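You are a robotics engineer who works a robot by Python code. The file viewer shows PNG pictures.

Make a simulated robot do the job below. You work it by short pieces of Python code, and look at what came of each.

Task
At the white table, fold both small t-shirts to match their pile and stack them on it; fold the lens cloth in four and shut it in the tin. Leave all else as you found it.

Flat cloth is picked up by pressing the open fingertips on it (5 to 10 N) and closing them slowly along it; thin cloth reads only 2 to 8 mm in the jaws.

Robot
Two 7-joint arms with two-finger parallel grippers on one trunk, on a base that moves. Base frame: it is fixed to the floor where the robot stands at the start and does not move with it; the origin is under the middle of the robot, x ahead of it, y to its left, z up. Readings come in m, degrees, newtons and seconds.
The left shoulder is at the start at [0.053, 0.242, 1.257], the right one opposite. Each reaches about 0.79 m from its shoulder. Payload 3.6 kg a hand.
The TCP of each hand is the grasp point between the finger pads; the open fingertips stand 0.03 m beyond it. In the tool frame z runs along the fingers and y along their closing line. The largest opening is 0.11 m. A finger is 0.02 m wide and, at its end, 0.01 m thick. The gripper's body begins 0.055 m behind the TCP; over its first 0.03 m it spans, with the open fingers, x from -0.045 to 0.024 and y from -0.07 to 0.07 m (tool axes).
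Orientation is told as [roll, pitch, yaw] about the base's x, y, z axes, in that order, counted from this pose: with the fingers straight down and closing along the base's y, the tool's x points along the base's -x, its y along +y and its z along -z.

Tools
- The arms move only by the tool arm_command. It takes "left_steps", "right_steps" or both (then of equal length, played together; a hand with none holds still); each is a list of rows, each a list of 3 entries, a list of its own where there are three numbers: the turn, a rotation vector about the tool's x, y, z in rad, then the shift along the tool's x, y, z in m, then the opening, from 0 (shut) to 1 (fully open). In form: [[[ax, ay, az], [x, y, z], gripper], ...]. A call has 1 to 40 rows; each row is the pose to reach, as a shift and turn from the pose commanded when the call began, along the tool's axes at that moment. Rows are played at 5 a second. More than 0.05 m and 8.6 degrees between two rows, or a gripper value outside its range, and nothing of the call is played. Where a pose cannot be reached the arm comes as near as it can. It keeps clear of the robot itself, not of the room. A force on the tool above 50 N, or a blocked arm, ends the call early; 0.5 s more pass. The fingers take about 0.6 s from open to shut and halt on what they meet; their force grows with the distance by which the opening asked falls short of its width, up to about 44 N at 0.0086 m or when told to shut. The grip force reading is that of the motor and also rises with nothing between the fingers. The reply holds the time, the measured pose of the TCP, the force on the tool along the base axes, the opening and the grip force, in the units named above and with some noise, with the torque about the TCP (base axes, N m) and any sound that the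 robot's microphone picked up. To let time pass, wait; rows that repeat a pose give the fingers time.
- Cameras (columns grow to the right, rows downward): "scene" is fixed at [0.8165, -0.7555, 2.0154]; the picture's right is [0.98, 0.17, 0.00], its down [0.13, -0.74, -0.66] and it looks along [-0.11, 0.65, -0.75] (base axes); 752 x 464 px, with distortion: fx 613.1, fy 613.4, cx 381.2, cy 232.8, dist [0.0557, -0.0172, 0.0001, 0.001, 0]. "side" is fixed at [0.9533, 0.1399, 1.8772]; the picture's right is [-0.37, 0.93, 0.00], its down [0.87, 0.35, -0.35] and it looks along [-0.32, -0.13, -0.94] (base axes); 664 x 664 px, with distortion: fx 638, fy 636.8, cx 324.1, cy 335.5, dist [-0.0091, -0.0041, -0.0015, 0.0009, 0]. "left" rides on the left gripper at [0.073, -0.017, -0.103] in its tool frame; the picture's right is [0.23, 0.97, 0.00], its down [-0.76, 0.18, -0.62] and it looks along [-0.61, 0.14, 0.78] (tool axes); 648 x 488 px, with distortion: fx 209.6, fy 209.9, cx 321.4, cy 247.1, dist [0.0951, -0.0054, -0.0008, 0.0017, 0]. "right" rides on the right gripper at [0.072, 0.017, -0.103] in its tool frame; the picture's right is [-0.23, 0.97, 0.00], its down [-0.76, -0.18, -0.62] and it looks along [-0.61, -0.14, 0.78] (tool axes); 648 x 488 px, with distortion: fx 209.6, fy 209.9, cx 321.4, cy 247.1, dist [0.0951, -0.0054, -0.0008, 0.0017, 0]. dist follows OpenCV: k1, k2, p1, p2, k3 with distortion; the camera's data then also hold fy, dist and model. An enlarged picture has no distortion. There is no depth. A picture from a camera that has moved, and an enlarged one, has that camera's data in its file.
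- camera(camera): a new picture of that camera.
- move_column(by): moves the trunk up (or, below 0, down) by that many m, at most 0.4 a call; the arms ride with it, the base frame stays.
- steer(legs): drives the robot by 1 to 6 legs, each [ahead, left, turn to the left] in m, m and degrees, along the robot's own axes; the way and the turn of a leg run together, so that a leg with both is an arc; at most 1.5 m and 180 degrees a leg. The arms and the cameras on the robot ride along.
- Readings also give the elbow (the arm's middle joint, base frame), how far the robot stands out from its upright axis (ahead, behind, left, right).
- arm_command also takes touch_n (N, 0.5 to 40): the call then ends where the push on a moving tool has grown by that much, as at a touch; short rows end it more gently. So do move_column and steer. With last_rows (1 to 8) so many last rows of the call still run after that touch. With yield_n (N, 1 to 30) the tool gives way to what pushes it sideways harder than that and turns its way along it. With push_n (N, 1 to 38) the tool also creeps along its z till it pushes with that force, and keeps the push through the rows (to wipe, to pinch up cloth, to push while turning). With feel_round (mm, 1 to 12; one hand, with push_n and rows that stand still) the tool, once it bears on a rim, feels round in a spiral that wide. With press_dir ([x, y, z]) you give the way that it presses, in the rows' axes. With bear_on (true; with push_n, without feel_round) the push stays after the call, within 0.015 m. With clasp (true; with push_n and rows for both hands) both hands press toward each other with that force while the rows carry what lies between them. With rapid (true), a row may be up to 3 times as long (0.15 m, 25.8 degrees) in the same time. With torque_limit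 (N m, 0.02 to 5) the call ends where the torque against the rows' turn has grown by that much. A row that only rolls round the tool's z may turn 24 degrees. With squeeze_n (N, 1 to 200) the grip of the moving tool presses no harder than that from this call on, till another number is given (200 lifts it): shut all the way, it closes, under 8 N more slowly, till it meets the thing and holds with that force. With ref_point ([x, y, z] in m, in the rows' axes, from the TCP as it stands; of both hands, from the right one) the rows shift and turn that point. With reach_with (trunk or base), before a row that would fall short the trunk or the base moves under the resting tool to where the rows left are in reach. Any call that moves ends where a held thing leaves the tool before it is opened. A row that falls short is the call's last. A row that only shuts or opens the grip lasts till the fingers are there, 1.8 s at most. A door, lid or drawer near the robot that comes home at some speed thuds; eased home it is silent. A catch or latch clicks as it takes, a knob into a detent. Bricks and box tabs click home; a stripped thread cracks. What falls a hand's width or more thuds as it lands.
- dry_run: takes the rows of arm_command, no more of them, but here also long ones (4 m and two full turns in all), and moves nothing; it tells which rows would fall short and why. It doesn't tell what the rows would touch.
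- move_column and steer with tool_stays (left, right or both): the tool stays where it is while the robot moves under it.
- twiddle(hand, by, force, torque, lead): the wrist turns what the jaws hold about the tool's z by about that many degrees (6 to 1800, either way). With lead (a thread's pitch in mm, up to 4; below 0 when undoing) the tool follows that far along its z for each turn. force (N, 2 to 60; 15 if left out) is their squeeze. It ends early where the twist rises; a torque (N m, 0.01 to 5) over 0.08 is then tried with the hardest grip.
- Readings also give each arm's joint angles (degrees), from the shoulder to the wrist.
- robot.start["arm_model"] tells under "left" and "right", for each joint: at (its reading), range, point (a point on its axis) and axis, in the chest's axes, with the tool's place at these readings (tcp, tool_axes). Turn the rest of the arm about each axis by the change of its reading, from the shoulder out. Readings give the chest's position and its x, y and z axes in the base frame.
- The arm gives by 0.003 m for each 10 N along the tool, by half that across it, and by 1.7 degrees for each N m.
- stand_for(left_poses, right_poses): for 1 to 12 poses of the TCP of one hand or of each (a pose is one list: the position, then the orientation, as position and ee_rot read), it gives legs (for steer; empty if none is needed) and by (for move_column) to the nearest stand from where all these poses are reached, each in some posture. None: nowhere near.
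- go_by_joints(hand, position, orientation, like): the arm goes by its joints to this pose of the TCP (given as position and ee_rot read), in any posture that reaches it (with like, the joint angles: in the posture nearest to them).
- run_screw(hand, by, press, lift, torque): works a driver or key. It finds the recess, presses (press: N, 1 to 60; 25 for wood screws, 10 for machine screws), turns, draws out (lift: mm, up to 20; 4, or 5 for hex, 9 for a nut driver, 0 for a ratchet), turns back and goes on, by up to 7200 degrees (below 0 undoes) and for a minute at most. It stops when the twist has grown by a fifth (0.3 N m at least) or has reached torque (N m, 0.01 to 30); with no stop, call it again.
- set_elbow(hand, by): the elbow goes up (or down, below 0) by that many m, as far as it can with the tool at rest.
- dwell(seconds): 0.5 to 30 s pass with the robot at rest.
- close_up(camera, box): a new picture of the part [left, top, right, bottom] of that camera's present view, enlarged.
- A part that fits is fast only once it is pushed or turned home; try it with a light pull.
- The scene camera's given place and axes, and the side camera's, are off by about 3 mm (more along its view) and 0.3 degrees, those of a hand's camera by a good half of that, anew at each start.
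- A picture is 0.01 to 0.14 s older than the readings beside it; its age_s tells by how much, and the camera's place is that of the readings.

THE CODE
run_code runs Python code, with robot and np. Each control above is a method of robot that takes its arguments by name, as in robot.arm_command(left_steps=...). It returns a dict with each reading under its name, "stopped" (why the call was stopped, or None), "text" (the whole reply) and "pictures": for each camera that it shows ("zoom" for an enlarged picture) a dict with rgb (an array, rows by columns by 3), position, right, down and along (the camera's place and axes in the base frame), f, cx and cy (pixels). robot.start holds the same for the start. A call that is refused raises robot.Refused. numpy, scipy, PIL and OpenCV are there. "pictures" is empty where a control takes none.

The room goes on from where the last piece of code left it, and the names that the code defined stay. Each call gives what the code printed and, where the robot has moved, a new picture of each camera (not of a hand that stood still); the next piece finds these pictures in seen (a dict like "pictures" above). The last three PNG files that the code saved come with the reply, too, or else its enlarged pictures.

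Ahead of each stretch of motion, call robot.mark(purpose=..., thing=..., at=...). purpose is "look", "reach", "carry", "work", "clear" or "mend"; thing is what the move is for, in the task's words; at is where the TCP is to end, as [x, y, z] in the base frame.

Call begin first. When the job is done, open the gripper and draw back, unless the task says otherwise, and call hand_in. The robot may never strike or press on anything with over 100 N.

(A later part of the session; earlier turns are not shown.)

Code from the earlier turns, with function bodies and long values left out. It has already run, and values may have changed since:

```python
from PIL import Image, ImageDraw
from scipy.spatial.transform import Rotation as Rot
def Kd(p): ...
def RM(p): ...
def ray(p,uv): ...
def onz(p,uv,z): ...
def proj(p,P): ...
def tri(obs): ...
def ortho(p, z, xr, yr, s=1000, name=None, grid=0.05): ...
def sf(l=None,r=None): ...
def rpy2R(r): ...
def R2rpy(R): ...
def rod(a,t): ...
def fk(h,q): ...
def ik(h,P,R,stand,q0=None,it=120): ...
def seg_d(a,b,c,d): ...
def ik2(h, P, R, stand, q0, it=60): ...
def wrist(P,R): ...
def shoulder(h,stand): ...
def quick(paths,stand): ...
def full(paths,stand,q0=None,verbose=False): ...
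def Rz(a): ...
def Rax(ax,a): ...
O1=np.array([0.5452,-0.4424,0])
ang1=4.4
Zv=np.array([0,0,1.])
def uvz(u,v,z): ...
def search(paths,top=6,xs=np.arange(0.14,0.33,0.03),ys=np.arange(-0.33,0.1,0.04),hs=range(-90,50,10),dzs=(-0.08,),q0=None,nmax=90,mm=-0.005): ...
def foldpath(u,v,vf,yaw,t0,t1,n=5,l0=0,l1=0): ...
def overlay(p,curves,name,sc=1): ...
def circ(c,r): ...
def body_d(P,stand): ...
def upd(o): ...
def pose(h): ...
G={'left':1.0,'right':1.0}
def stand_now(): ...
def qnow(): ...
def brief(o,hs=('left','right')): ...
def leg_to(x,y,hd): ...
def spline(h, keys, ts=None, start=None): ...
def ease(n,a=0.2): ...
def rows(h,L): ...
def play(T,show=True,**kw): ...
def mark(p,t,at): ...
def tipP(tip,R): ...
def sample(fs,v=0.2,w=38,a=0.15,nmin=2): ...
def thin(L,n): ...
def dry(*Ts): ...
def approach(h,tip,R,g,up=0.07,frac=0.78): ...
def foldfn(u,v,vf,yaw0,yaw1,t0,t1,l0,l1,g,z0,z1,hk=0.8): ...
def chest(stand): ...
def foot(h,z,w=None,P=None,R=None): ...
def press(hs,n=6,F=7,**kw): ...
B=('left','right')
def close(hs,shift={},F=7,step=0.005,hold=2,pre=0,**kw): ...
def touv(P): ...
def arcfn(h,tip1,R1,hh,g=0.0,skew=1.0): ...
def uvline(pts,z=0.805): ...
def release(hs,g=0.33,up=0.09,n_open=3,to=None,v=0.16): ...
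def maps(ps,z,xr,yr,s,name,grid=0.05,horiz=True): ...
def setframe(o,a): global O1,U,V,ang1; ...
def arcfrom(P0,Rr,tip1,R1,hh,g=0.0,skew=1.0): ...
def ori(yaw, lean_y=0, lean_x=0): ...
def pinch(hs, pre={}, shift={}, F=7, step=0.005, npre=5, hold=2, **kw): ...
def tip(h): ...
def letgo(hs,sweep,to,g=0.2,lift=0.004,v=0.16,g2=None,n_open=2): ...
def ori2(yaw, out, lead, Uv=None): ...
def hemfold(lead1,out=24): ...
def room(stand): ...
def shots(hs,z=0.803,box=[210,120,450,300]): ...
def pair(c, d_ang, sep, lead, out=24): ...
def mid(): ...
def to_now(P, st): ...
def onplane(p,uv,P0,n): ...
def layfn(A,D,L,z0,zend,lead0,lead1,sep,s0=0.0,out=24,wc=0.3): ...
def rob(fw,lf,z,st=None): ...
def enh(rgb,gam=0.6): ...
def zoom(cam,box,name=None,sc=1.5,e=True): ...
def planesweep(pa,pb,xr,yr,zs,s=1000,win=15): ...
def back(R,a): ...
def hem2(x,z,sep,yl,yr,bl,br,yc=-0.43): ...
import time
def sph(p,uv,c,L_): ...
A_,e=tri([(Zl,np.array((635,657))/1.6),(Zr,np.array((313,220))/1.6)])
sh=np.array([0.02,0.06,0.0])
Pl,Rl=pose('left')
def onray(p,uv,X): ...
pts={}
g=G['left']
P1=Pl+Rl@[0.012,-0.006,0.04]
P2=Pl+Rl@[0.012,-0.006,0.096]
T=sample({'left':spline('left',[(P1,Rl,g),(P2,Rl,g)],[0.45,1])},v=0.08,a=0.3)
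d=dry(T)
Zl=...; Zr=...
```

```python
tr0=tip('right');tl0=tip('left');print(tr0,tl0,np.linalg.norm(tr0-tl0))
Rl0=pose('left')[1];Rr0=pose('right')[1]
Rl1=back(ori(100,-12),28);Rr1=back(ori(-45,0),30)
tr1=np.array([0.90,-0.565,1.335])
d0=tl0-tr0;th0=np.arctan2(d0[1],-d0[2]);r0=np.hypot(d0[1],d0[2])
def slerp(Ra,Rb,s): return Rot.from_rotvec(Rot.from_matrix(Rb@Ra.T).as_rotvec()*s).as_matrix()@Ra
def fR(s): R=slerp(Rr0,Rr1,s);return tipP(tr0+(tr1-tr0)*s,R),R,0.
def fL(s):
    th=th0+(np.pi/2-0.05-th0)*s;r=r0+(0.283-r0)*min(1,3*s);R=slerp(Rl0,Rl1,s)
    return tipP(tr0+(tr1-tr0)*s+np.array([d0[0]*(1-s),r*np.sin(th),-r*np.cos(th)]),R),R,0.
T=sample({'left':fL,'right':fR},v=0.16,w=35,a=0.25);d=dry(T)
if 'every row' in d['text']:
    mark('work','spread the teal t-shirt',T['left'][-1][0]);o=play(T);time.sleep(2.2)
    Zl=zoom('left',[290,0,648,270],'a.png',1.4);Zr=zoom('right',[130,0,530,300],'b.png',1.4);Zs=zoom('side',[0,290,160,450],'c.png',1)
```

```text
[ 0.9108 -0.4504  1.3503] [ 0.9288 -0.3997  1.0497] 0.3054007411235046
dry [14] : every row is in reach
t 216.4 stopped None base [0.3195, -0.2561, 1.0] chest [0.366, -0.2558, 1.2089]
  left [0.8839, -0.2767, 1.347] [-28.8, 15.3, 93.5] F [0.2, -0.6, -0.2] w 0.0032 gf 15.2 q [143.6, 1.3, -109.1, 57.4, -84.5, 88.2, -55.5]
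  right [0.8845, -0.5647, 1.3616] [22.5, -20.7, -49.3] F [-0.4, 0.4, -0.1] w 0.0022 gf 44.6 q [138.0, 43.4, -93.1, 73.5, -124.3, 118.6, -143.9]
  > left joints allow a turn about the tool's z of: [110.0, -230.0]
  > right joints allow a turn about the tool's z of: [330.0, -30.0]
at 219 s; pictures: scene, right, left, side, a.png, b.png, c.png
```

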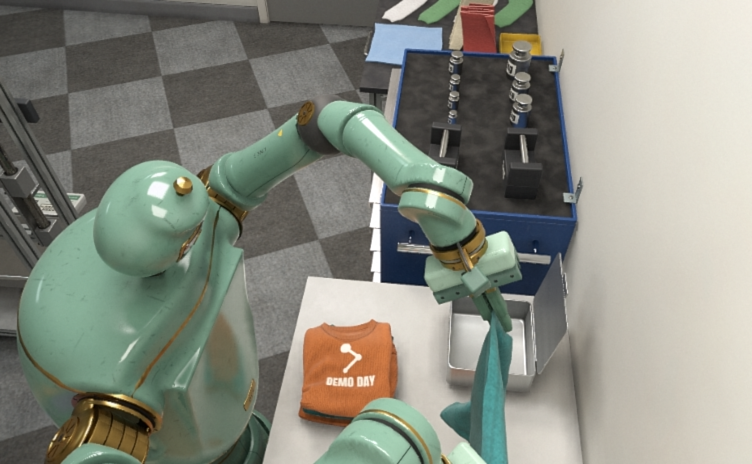

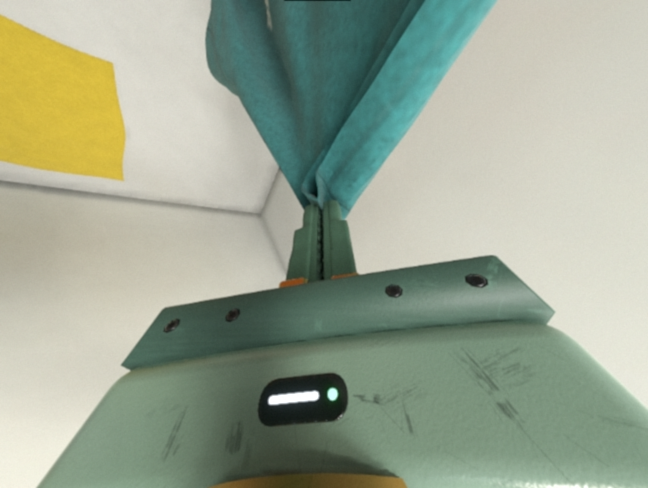

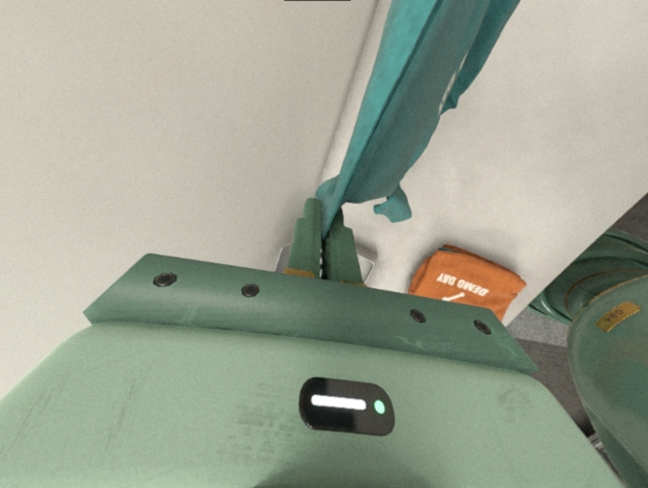

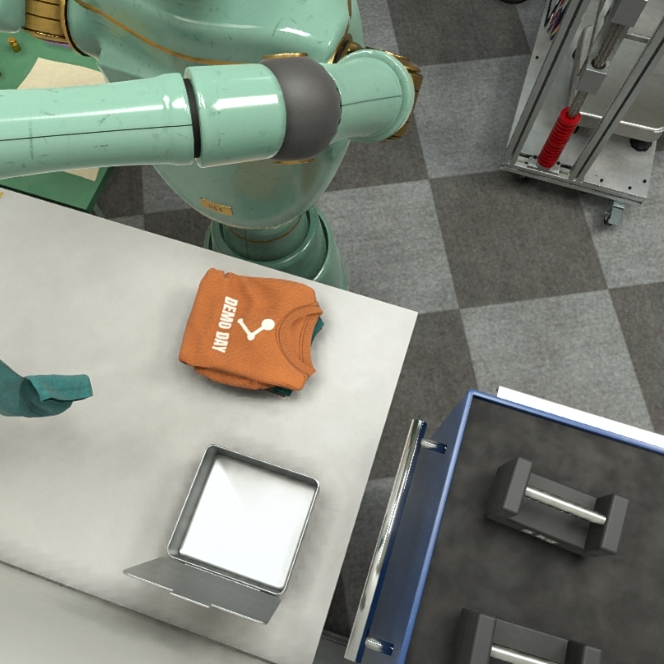

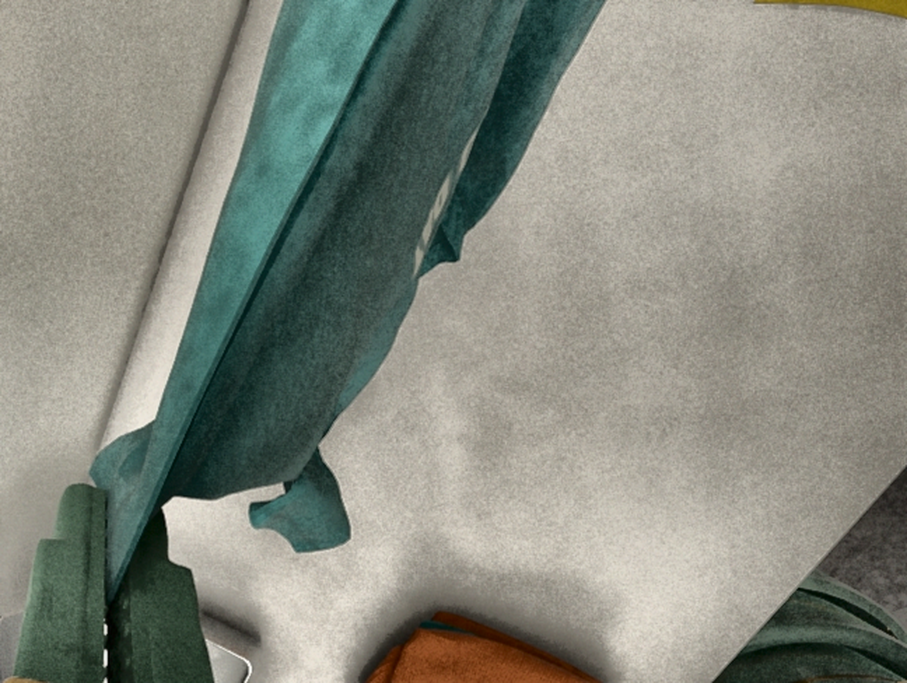

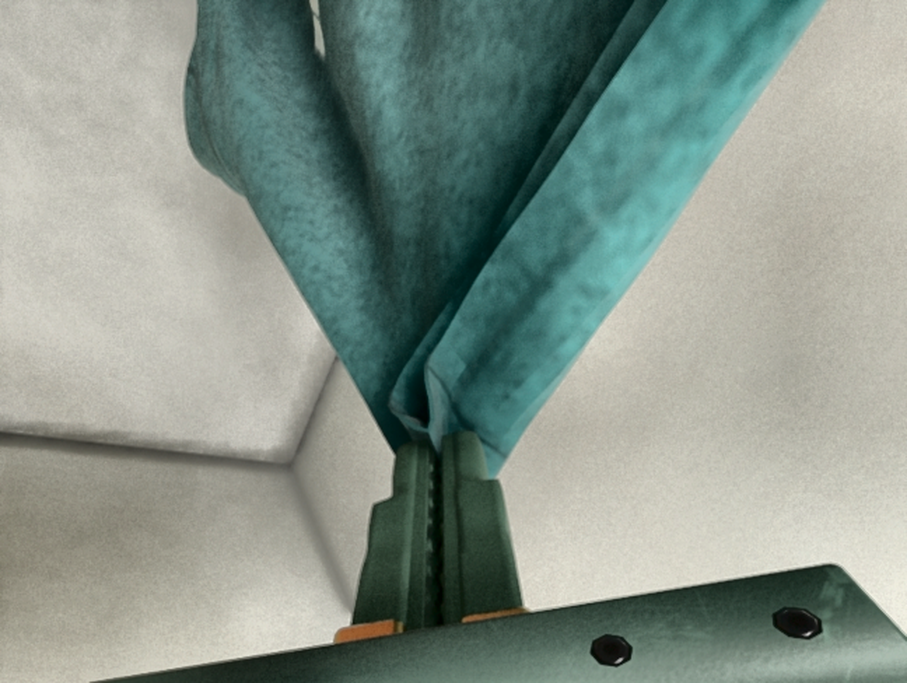

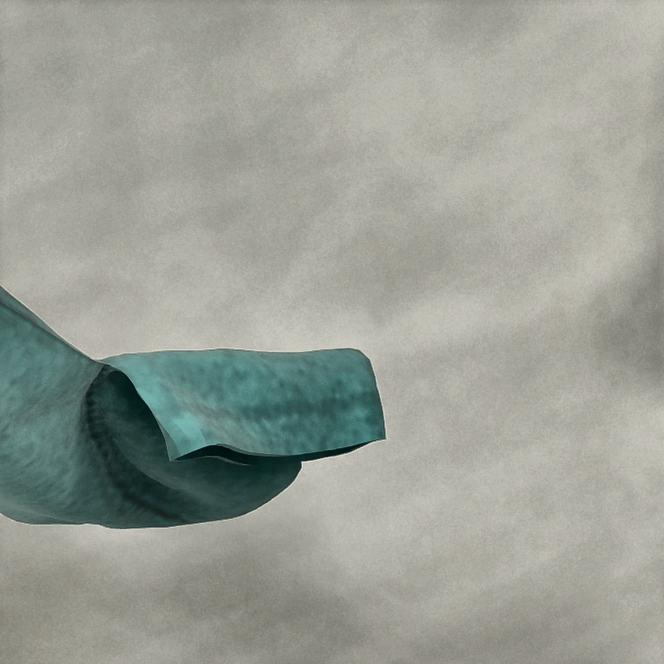

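```python
def hem2(x,z,sep,yl,yr,bl,br,yc=-0.43,ol=-12):
    Rl=back(ori(yl,ol),bl);Rr=back(ori(yr,0),br)
    return {'left':(tipP([x,yc+sep/2,z],Rl),Rl,0),'right':(tipP([x,yc-sep/2,z],Rr),Rr,0)}
sp=0.283
for bl,yl in ((10,100),(0,100),(-8,110),(-14,130)):
    ks=[hem2(0.965,1.305,sp,100,-42,36,36,-0.405),hem2(1.0,1.25,sp,100,-40,42,42,-0.395),hem2(0.945,1.165,sp,100,-35,38,36,-0.412),hem2(0.84,1.065,sp,100,-26,32,26,-0.432),hem2(0.73,0.965,sp,100,-16,24,14,-0.436),hem2(0.638,0.883,sp,yl,-8,(24+bl)/2-2,4,-0.435),hem2(0.582,0.826,sp,yl,0,bl,0,-0.435)]
    T=sample({h:spline(h,[k[h] for k in ks],[0.1,0.2,0.34,0.52,0.71,0.88,1]) for h in B},v=0.16)
    print(bl,yl);d=dry(T)
    if 'every row' in d['text']:break
if 'every row' in d['text']:
    mark('work','lay the teal t-shirt flat',T['left'][-1][0]);o=play(T)
    Zs=zoom('side',[0,210,280,490],'a.png',1.5)
```

```text
10 100
dry [26] : left hand would fall short: row 23, 24, 25, 26 (row 23: the arm would meet the robot's body; short by 0.017 m and 1.0 degrees; the last pose is in reach with the trunk moved by 0.05 m; with reach_with the robot looks for a place from which the rows are in reach)
0 100
dry [26] : every row is in reach
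t 225.9 stopped None base [0.3195, -0.2561, 1.0] chest [0.3663, -0.2559, 1.2078]
  left [0.5813, -0.2858, 0.8549] [0.1, 11.7, 99.6] F [0.6, -0.5, -0.1] w 0.0032 gf 14.6 q [100.9, -1.8, -127.1, 121.5, -134.8, 57.4, 37.6]
  right [0.5803, -0.5788, 0.8565] [-0.3, 0.1, 0.2] F [-0.2, 0.3, 0.1] w 0.0022 gf 43.9 q [82.3, 83.1, -116.0, 140.1, -147.3, 79.1, -136.9]
  > left joints allow a turn about the tool's z of: [80.0, -180.0]
  > right joints allow a turn about the tool's z of: [310.0, -40.0]
at 226 s; pictures: scene, right, left, side, a.png
```

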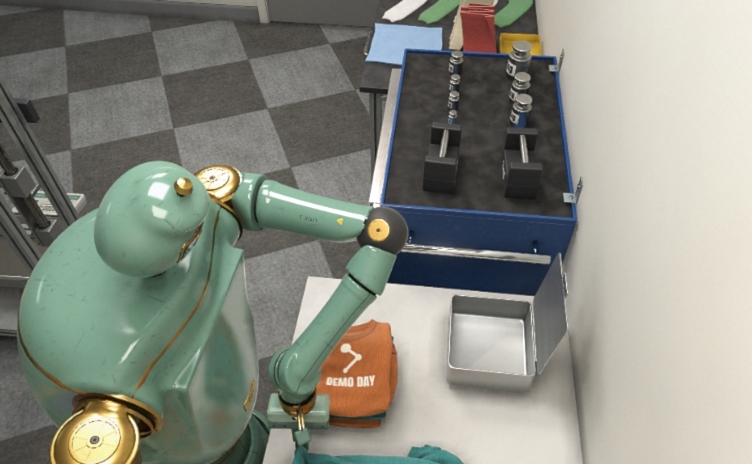

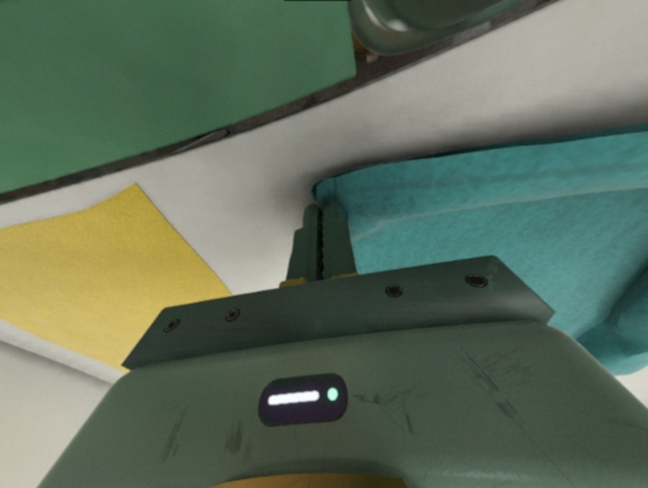

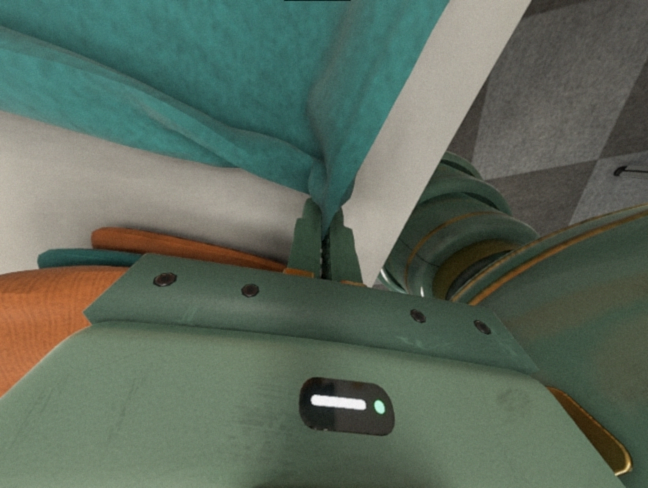

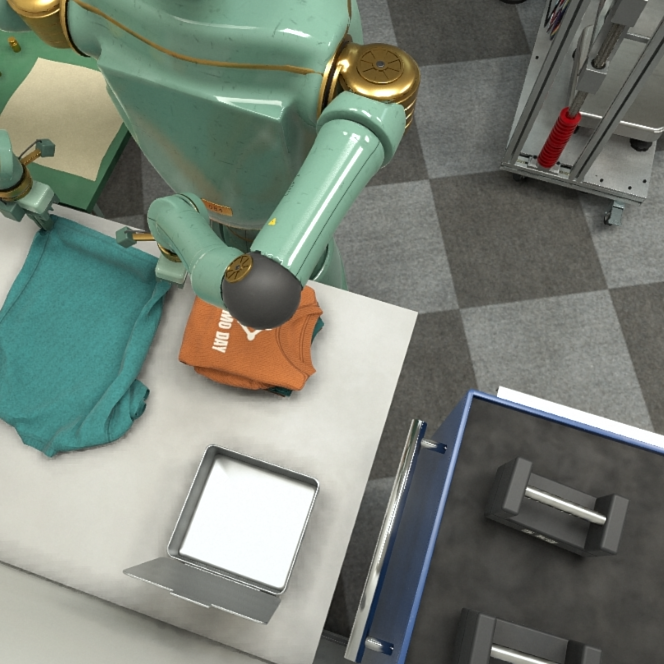

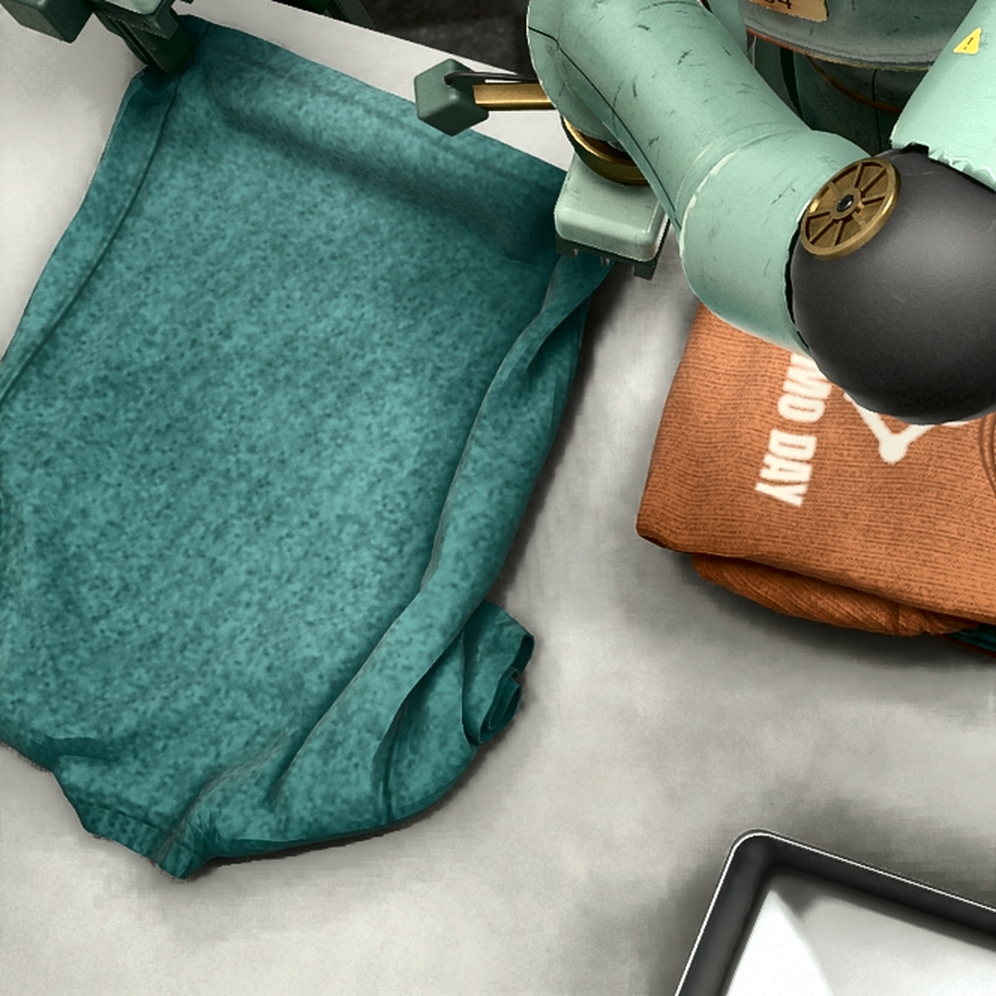

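```python
T={};fs={};g=0.3
ends={'left':(np.array([0.83,-0.24,0.98]),ori(55,-5)),'right':(np.array([0.82,-0.61,0.98]),ori(-50,0))}
for h in B:
    P,R=pose(h);P1=P-0.008*Zv;T[h]=[(P-0.004*Zv,R,0),(P1,R,0.15),(P1,R,g),(P1,R,g)];G[h]=g
    fs[h]=spline(h,[(P1+np.array([0.004,0,0.04]),R,g),(P1+np.array([0.07,0.005 if h=='left' else -0.01,0.09]),slerp(R,ends[h][1],0.3),g),ends[h]+(g,)],[0.2,0.48,1],start=(P1,R));G[h]=0
T2=sample(fs,v=0.18,a=0.2);T={h:T[h]+T2[h] for h in B}
d=dry(T)
if 'every row' in d['text']:
    mark('reach','teal t-shirt, sleeves',T['left'][-1][0]);o=play(T)
```

```text
dry [15] : every row is in reach
t 229.4 stopped None base [0.3195, -0.2561, 1.0] chest [0.3655, -0.2562, 1.2099]
  left [0.8296, -0.2383, 0.9806] [-0.4, 5.1, 55.1] F [0.4, -0.3, 0.2] w 0.0335 gf 0.1 q [113.3, 5.7, -121.8, 77.7, -81.8, 74.3, -86.5]
  right [0.8213, -0.6108, 0.9796] [-0.1, 0.1, -50.2] F [0.1, -0.2, -0.2] w 0.0329 gf 0.0 q [98.3, 60.7, -98.0, 95.0, -120.7, 99.7, -125.2]
  > left joints allow a turn about the tool's z of: [80.0, -270.0]
  > right joints allow a turn about the tool's z of: [320.0, -50.0]
at 229 s; pictures: scene, right, left, side
```

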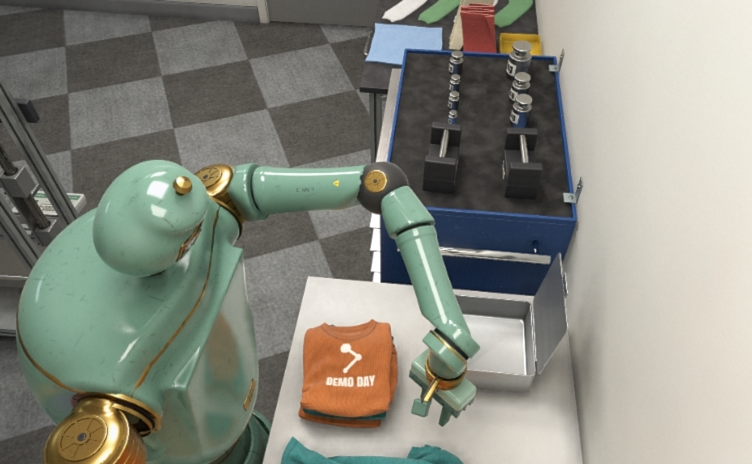

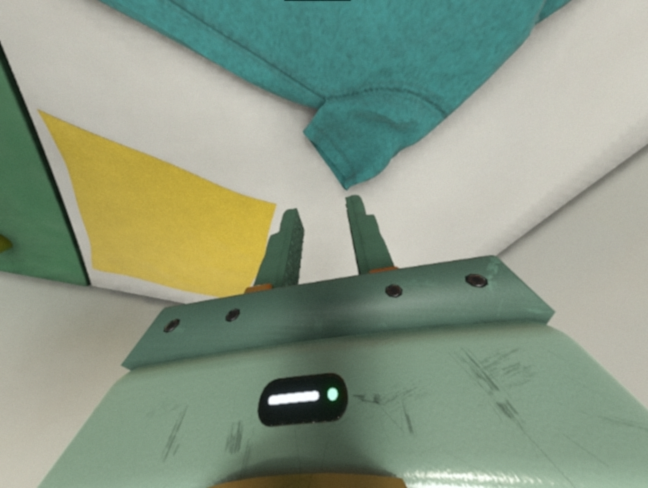

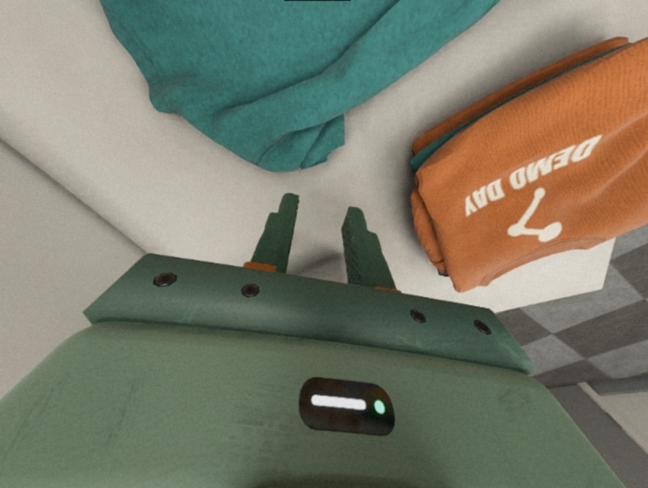

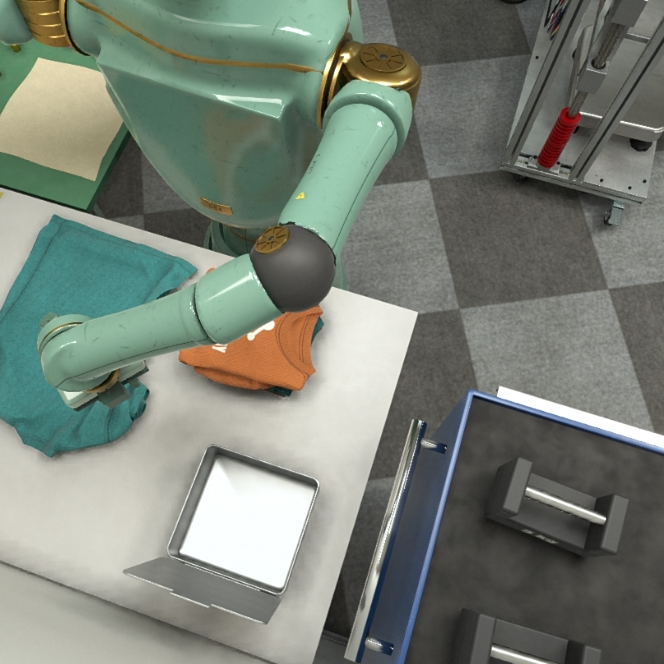

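```python
import inspect
ps=zoom('side',[0,100,330,664],'z.png',sc=1.5,e=True)
maps([seen['side'],seen['left'],seen['right']],0.805,(0.48,1.08),(-0.75,-0.12),900,'m.png')
Image.fromarray(np.hstack([seen['left']['rgb'],seen['right']['rgb']])).save('h.png')
```

```text
at 229 s; pictures: z.png, m.png, h.png
```

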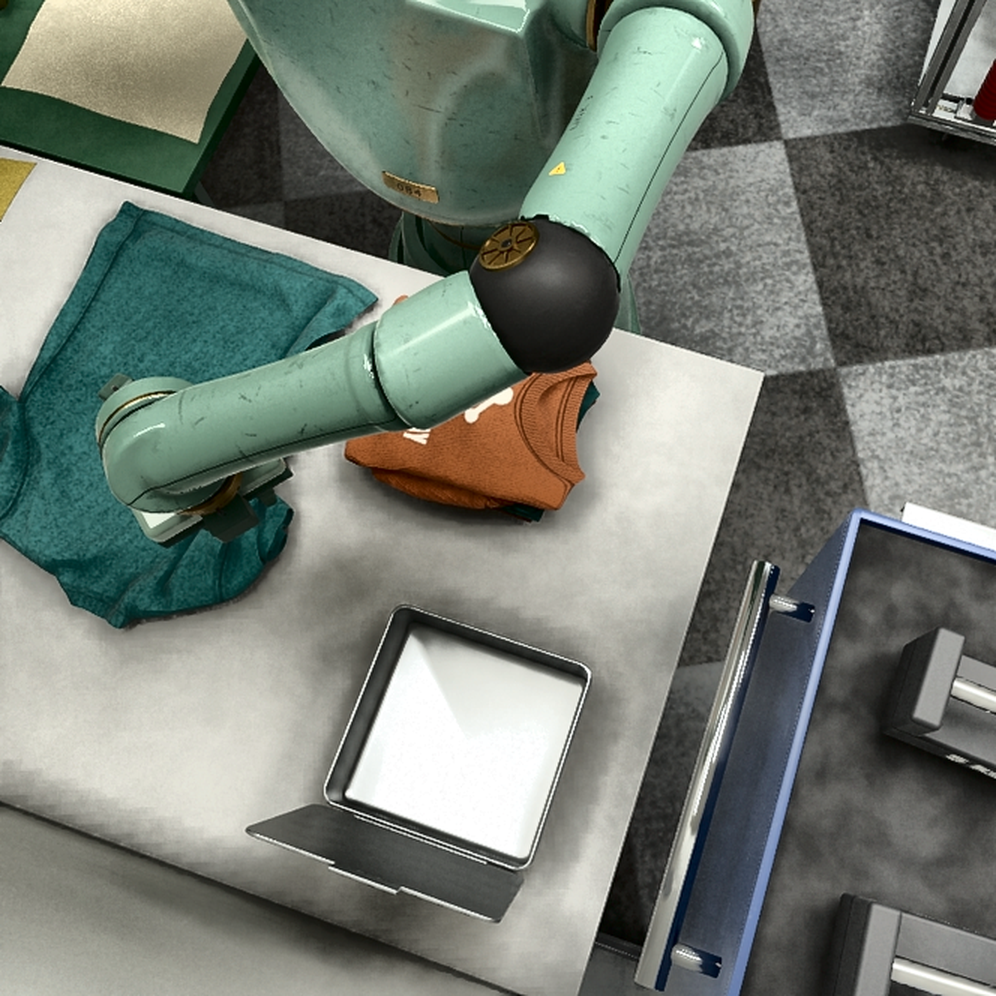

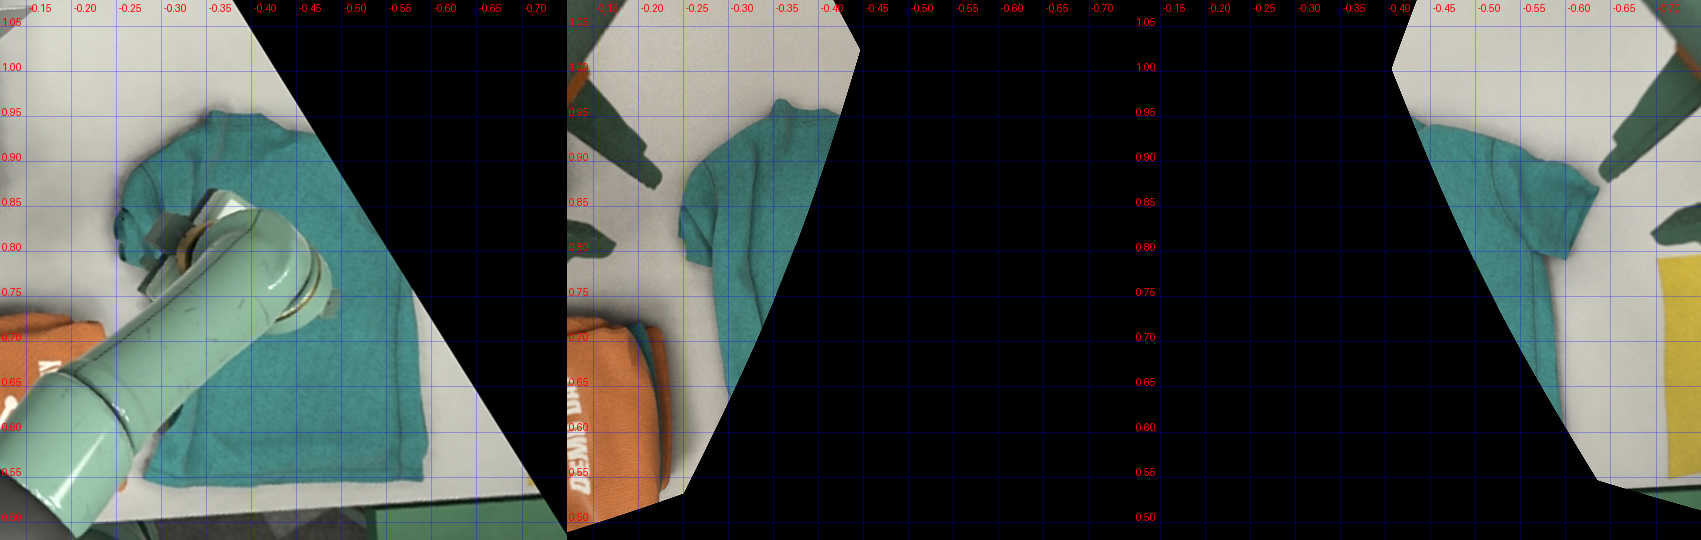

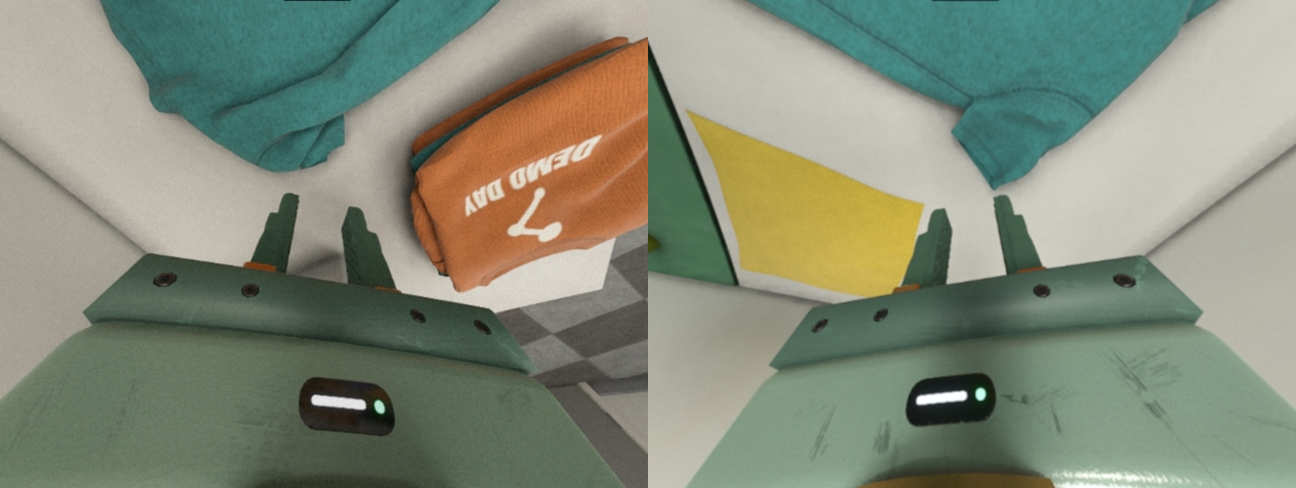

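```python
pl=zoom('left',[130,0,430,225],'a.png',sc=1.6,e=True)
sv=proj(seen['side'],[[0.86,-0.30,0.81]])[0];print(sv)
psd=zoom('side',[int(sv[0]-70),int(sv[1]-70),int(sv[0]+70),int(sv[1]+70)],'b.png',sc=1.3)
sv=proj(seen['scene'],[[0.84,-0.27,0.81]])[0];print(sv)
psc=zoom('scene',[int(sv[0]-110),340,int(sv[0]+110),464],'c.png',sc=1.5)
```

```text
[105.8373 415.6368]
[435.6995 458.7005]
at 229 s; pictures: a.png, b.png, c.png
```

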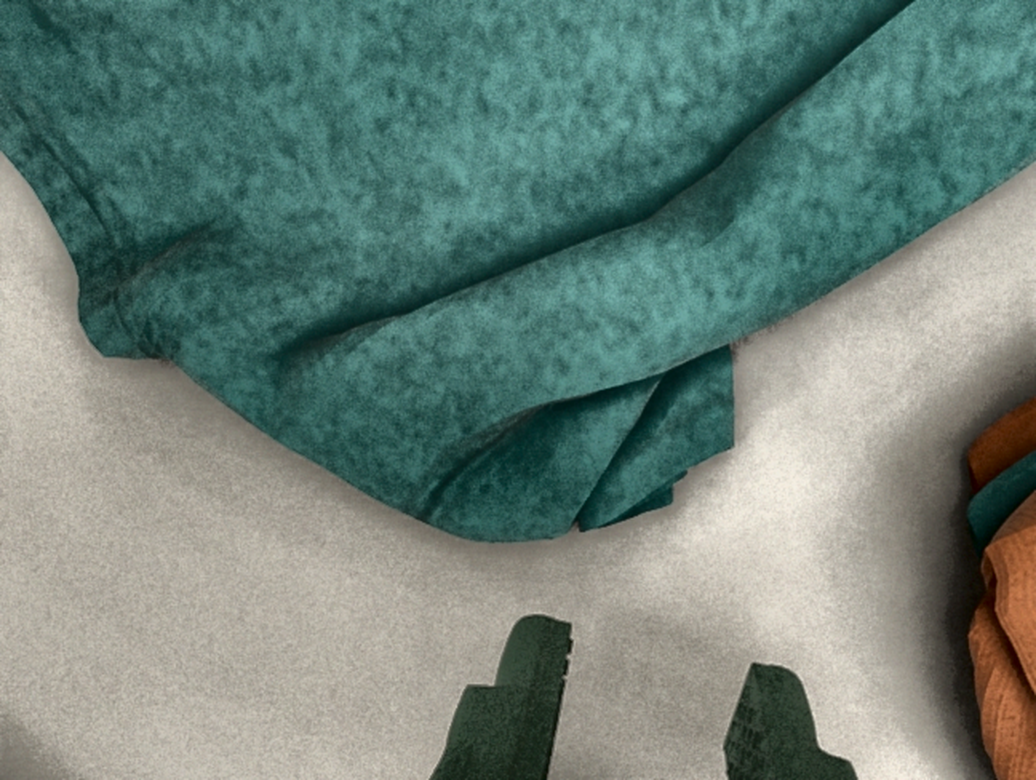

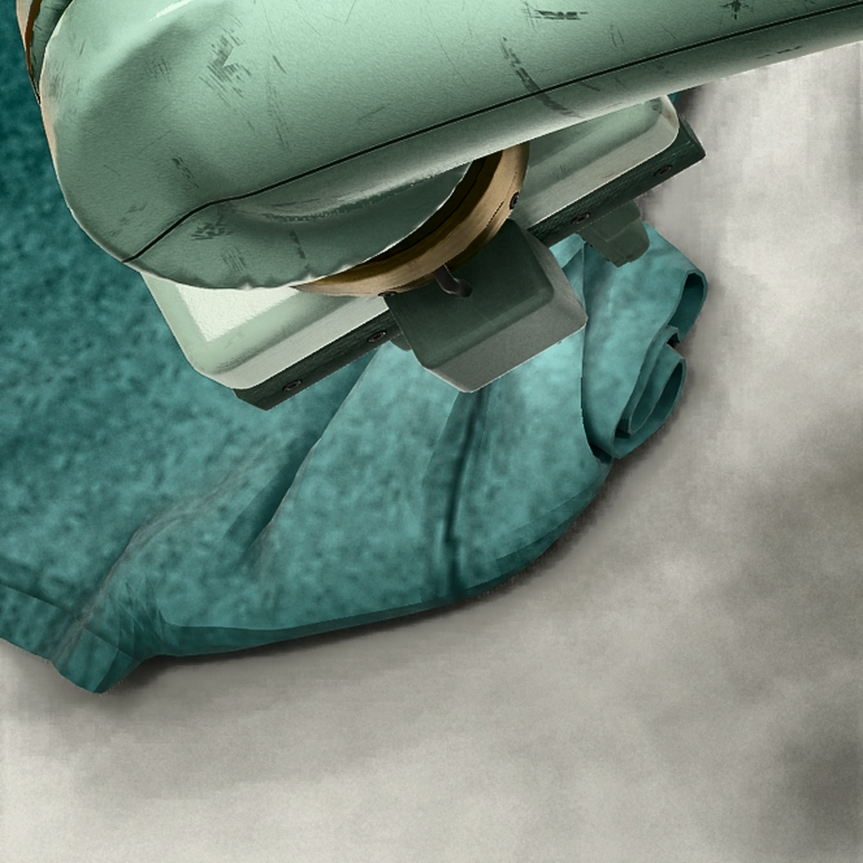

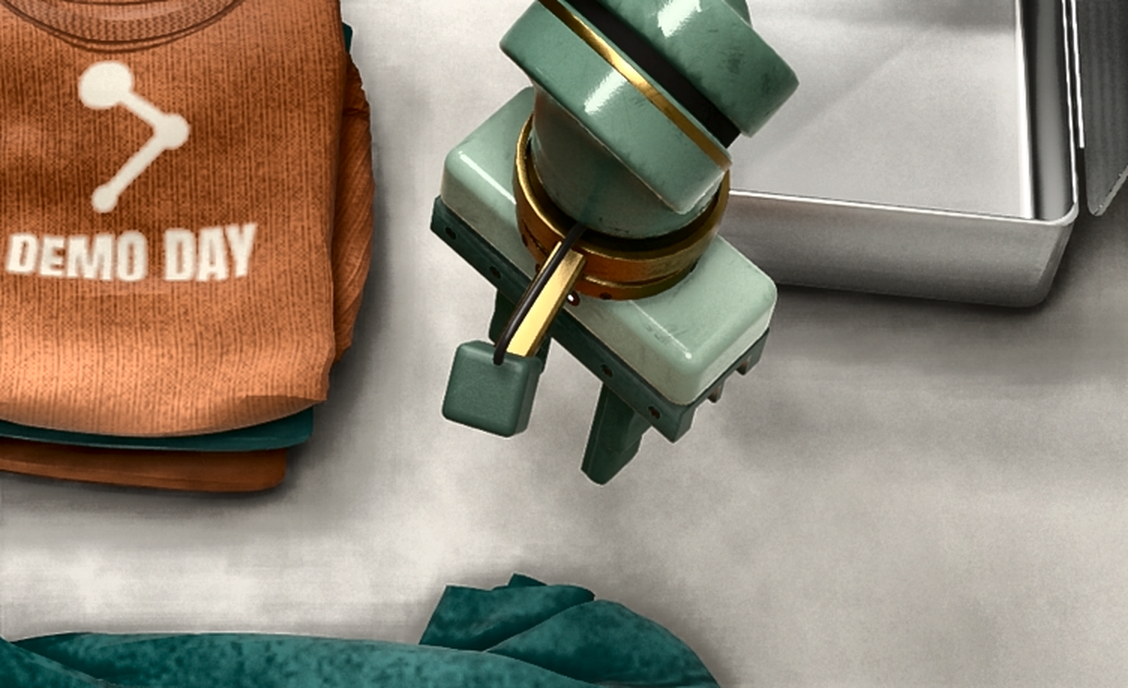

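```python
print(O1,ang1)
for a,b,c in [((734,447),(700,272),(447,587)),((672,502),(683,358),(515,575)),((580,528),(612,460),(595,600)),((430,515),(460,595),None),((100,355),(100,692),None)]:
    obs=[(pl,np.array(a)/1.6),(psd,np.array(b)/1.3)]+([(psc,np.array(c)/1.5)] if c else [])
    print(tri(obs))
pr=zoom('right',[220,30,470,217],'a.png',sc=1.6)
maps([pl,pr],0.81,(0.74,1.0),(-0.68,-0.2),1700,'m.png',horiz=False)
```

```text
[ 0.537 -0.44   0.   ] 3.0
(array([ 0.7912, -0.2535,  0.8099]), [0.0015, 0.0006, 0.0011])
(array([ 0.8163, -0.2455,  0.8131]), [0.0014, 0.001, 0.0012])
(array([ 0.8489, -0.2499,  0.8136]), [0.0018, 0.0005, 0.0014])
(array([ 0.897 , -0.2716,  0.8115]), [0.0006, 0.0006])
(array([ 0.9583, -0.3466,  0.8237]), [0.0022, 0.0022])
at 229 s; pictures: a.png, m.png
```

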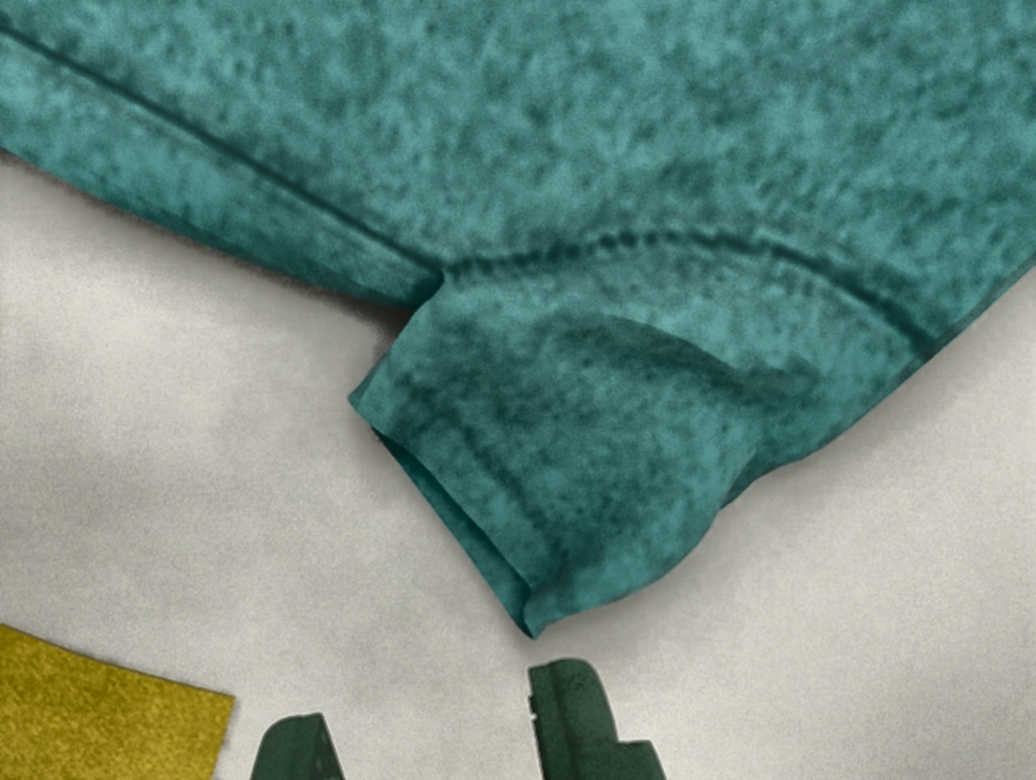

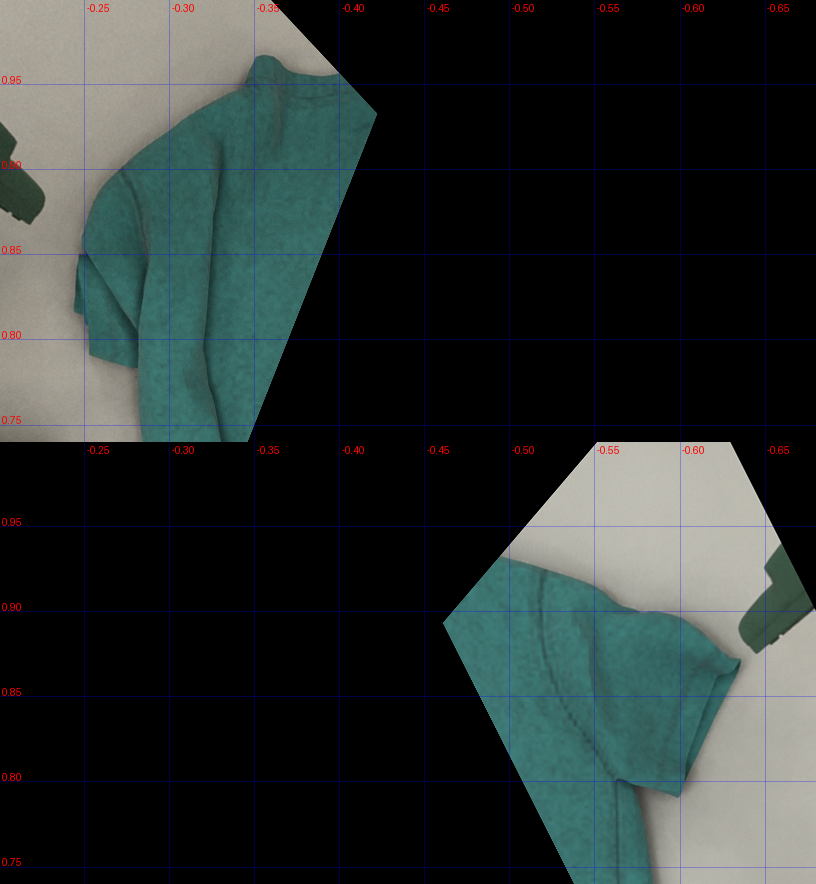

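```python
Rl=ori(12,6);Rr=ori(-38,6)
gl=0.024/0.11;gr=0.032/0.11
tl=np.array([0.808,-0.259,0.826]);tr=np.array([0.835,-0.598,0.822])
T=sample({'left':approach('left',tl,Rl,gl,up=0.04),'right':approach('right',tr,Rr,gr,up=0.04)},v=0.16)
T2={'left':[(tipP([0.808,-0.262,0.803],Rl),Rl,0),(tipP([0.83,-0.205,0.83],Rl),Rl,0)],'right':[(tipP([0.835,-0.598,0.803],Rr),Rr,0),(tipP([0.85,-0.635,0.83],Rr),Rr,0)]}
o=dry(T,T2)
```

```text
dry [9, 2] : every row is in reach
at 229 s; pictures: scene, side
```

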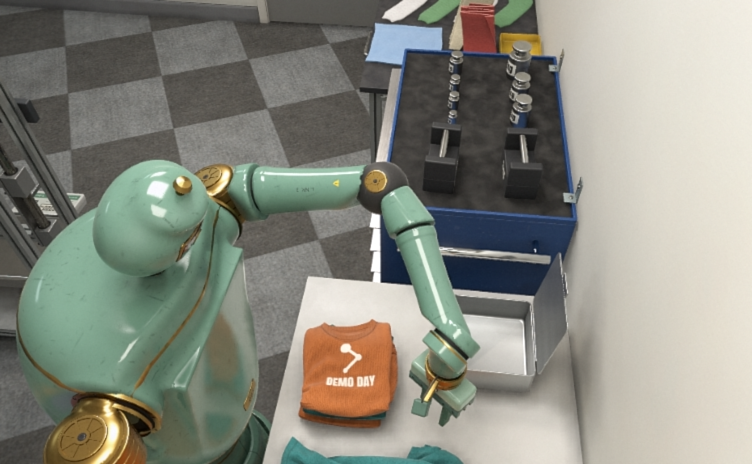

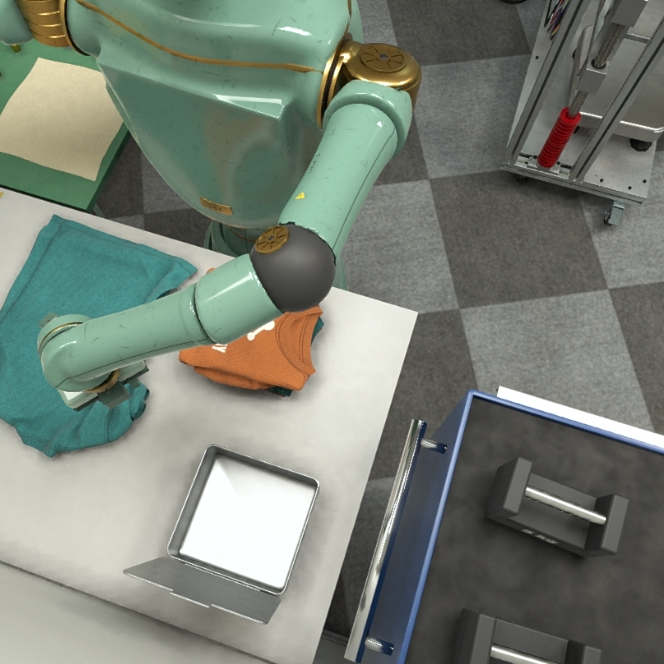

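```python
mark('reach','teal t-shirt sleeves',tipP(tl,Rl))
o=play(T)
shots(B,z=0.808)
```

```text
t 231.7 stopped None base [0.3195, -0.2561, 1.0] chest [0.3656, -0.256, 1.2099]
  left [0.8044, -0.2591, 0.8559] [0.2, -5.9, 12.1] F [0.0, -0.2, 0.1] w 0.0234 gf 0.0 q [102.6, -3.5, -130.4, 78.4, -97.6, 60.5, -106.0]
  right [0.8325, -0.5963, 0.8516] [0.0, -5.9, -37.8] F [-0.2, 0.2, 0.1] w 0.0329 gf 0.1 q [83.1, 54.0, -100.3, 89.6, -127.5, 79.2, -123.3]
  > left joints allow a turn about the tool's z of: [60.0, -300.0]
  > right joints allow a turn about the tool's z of: [320.0, -50.0]
at 232 s; pictures: scene, right, left, side, left.png, right.png
```

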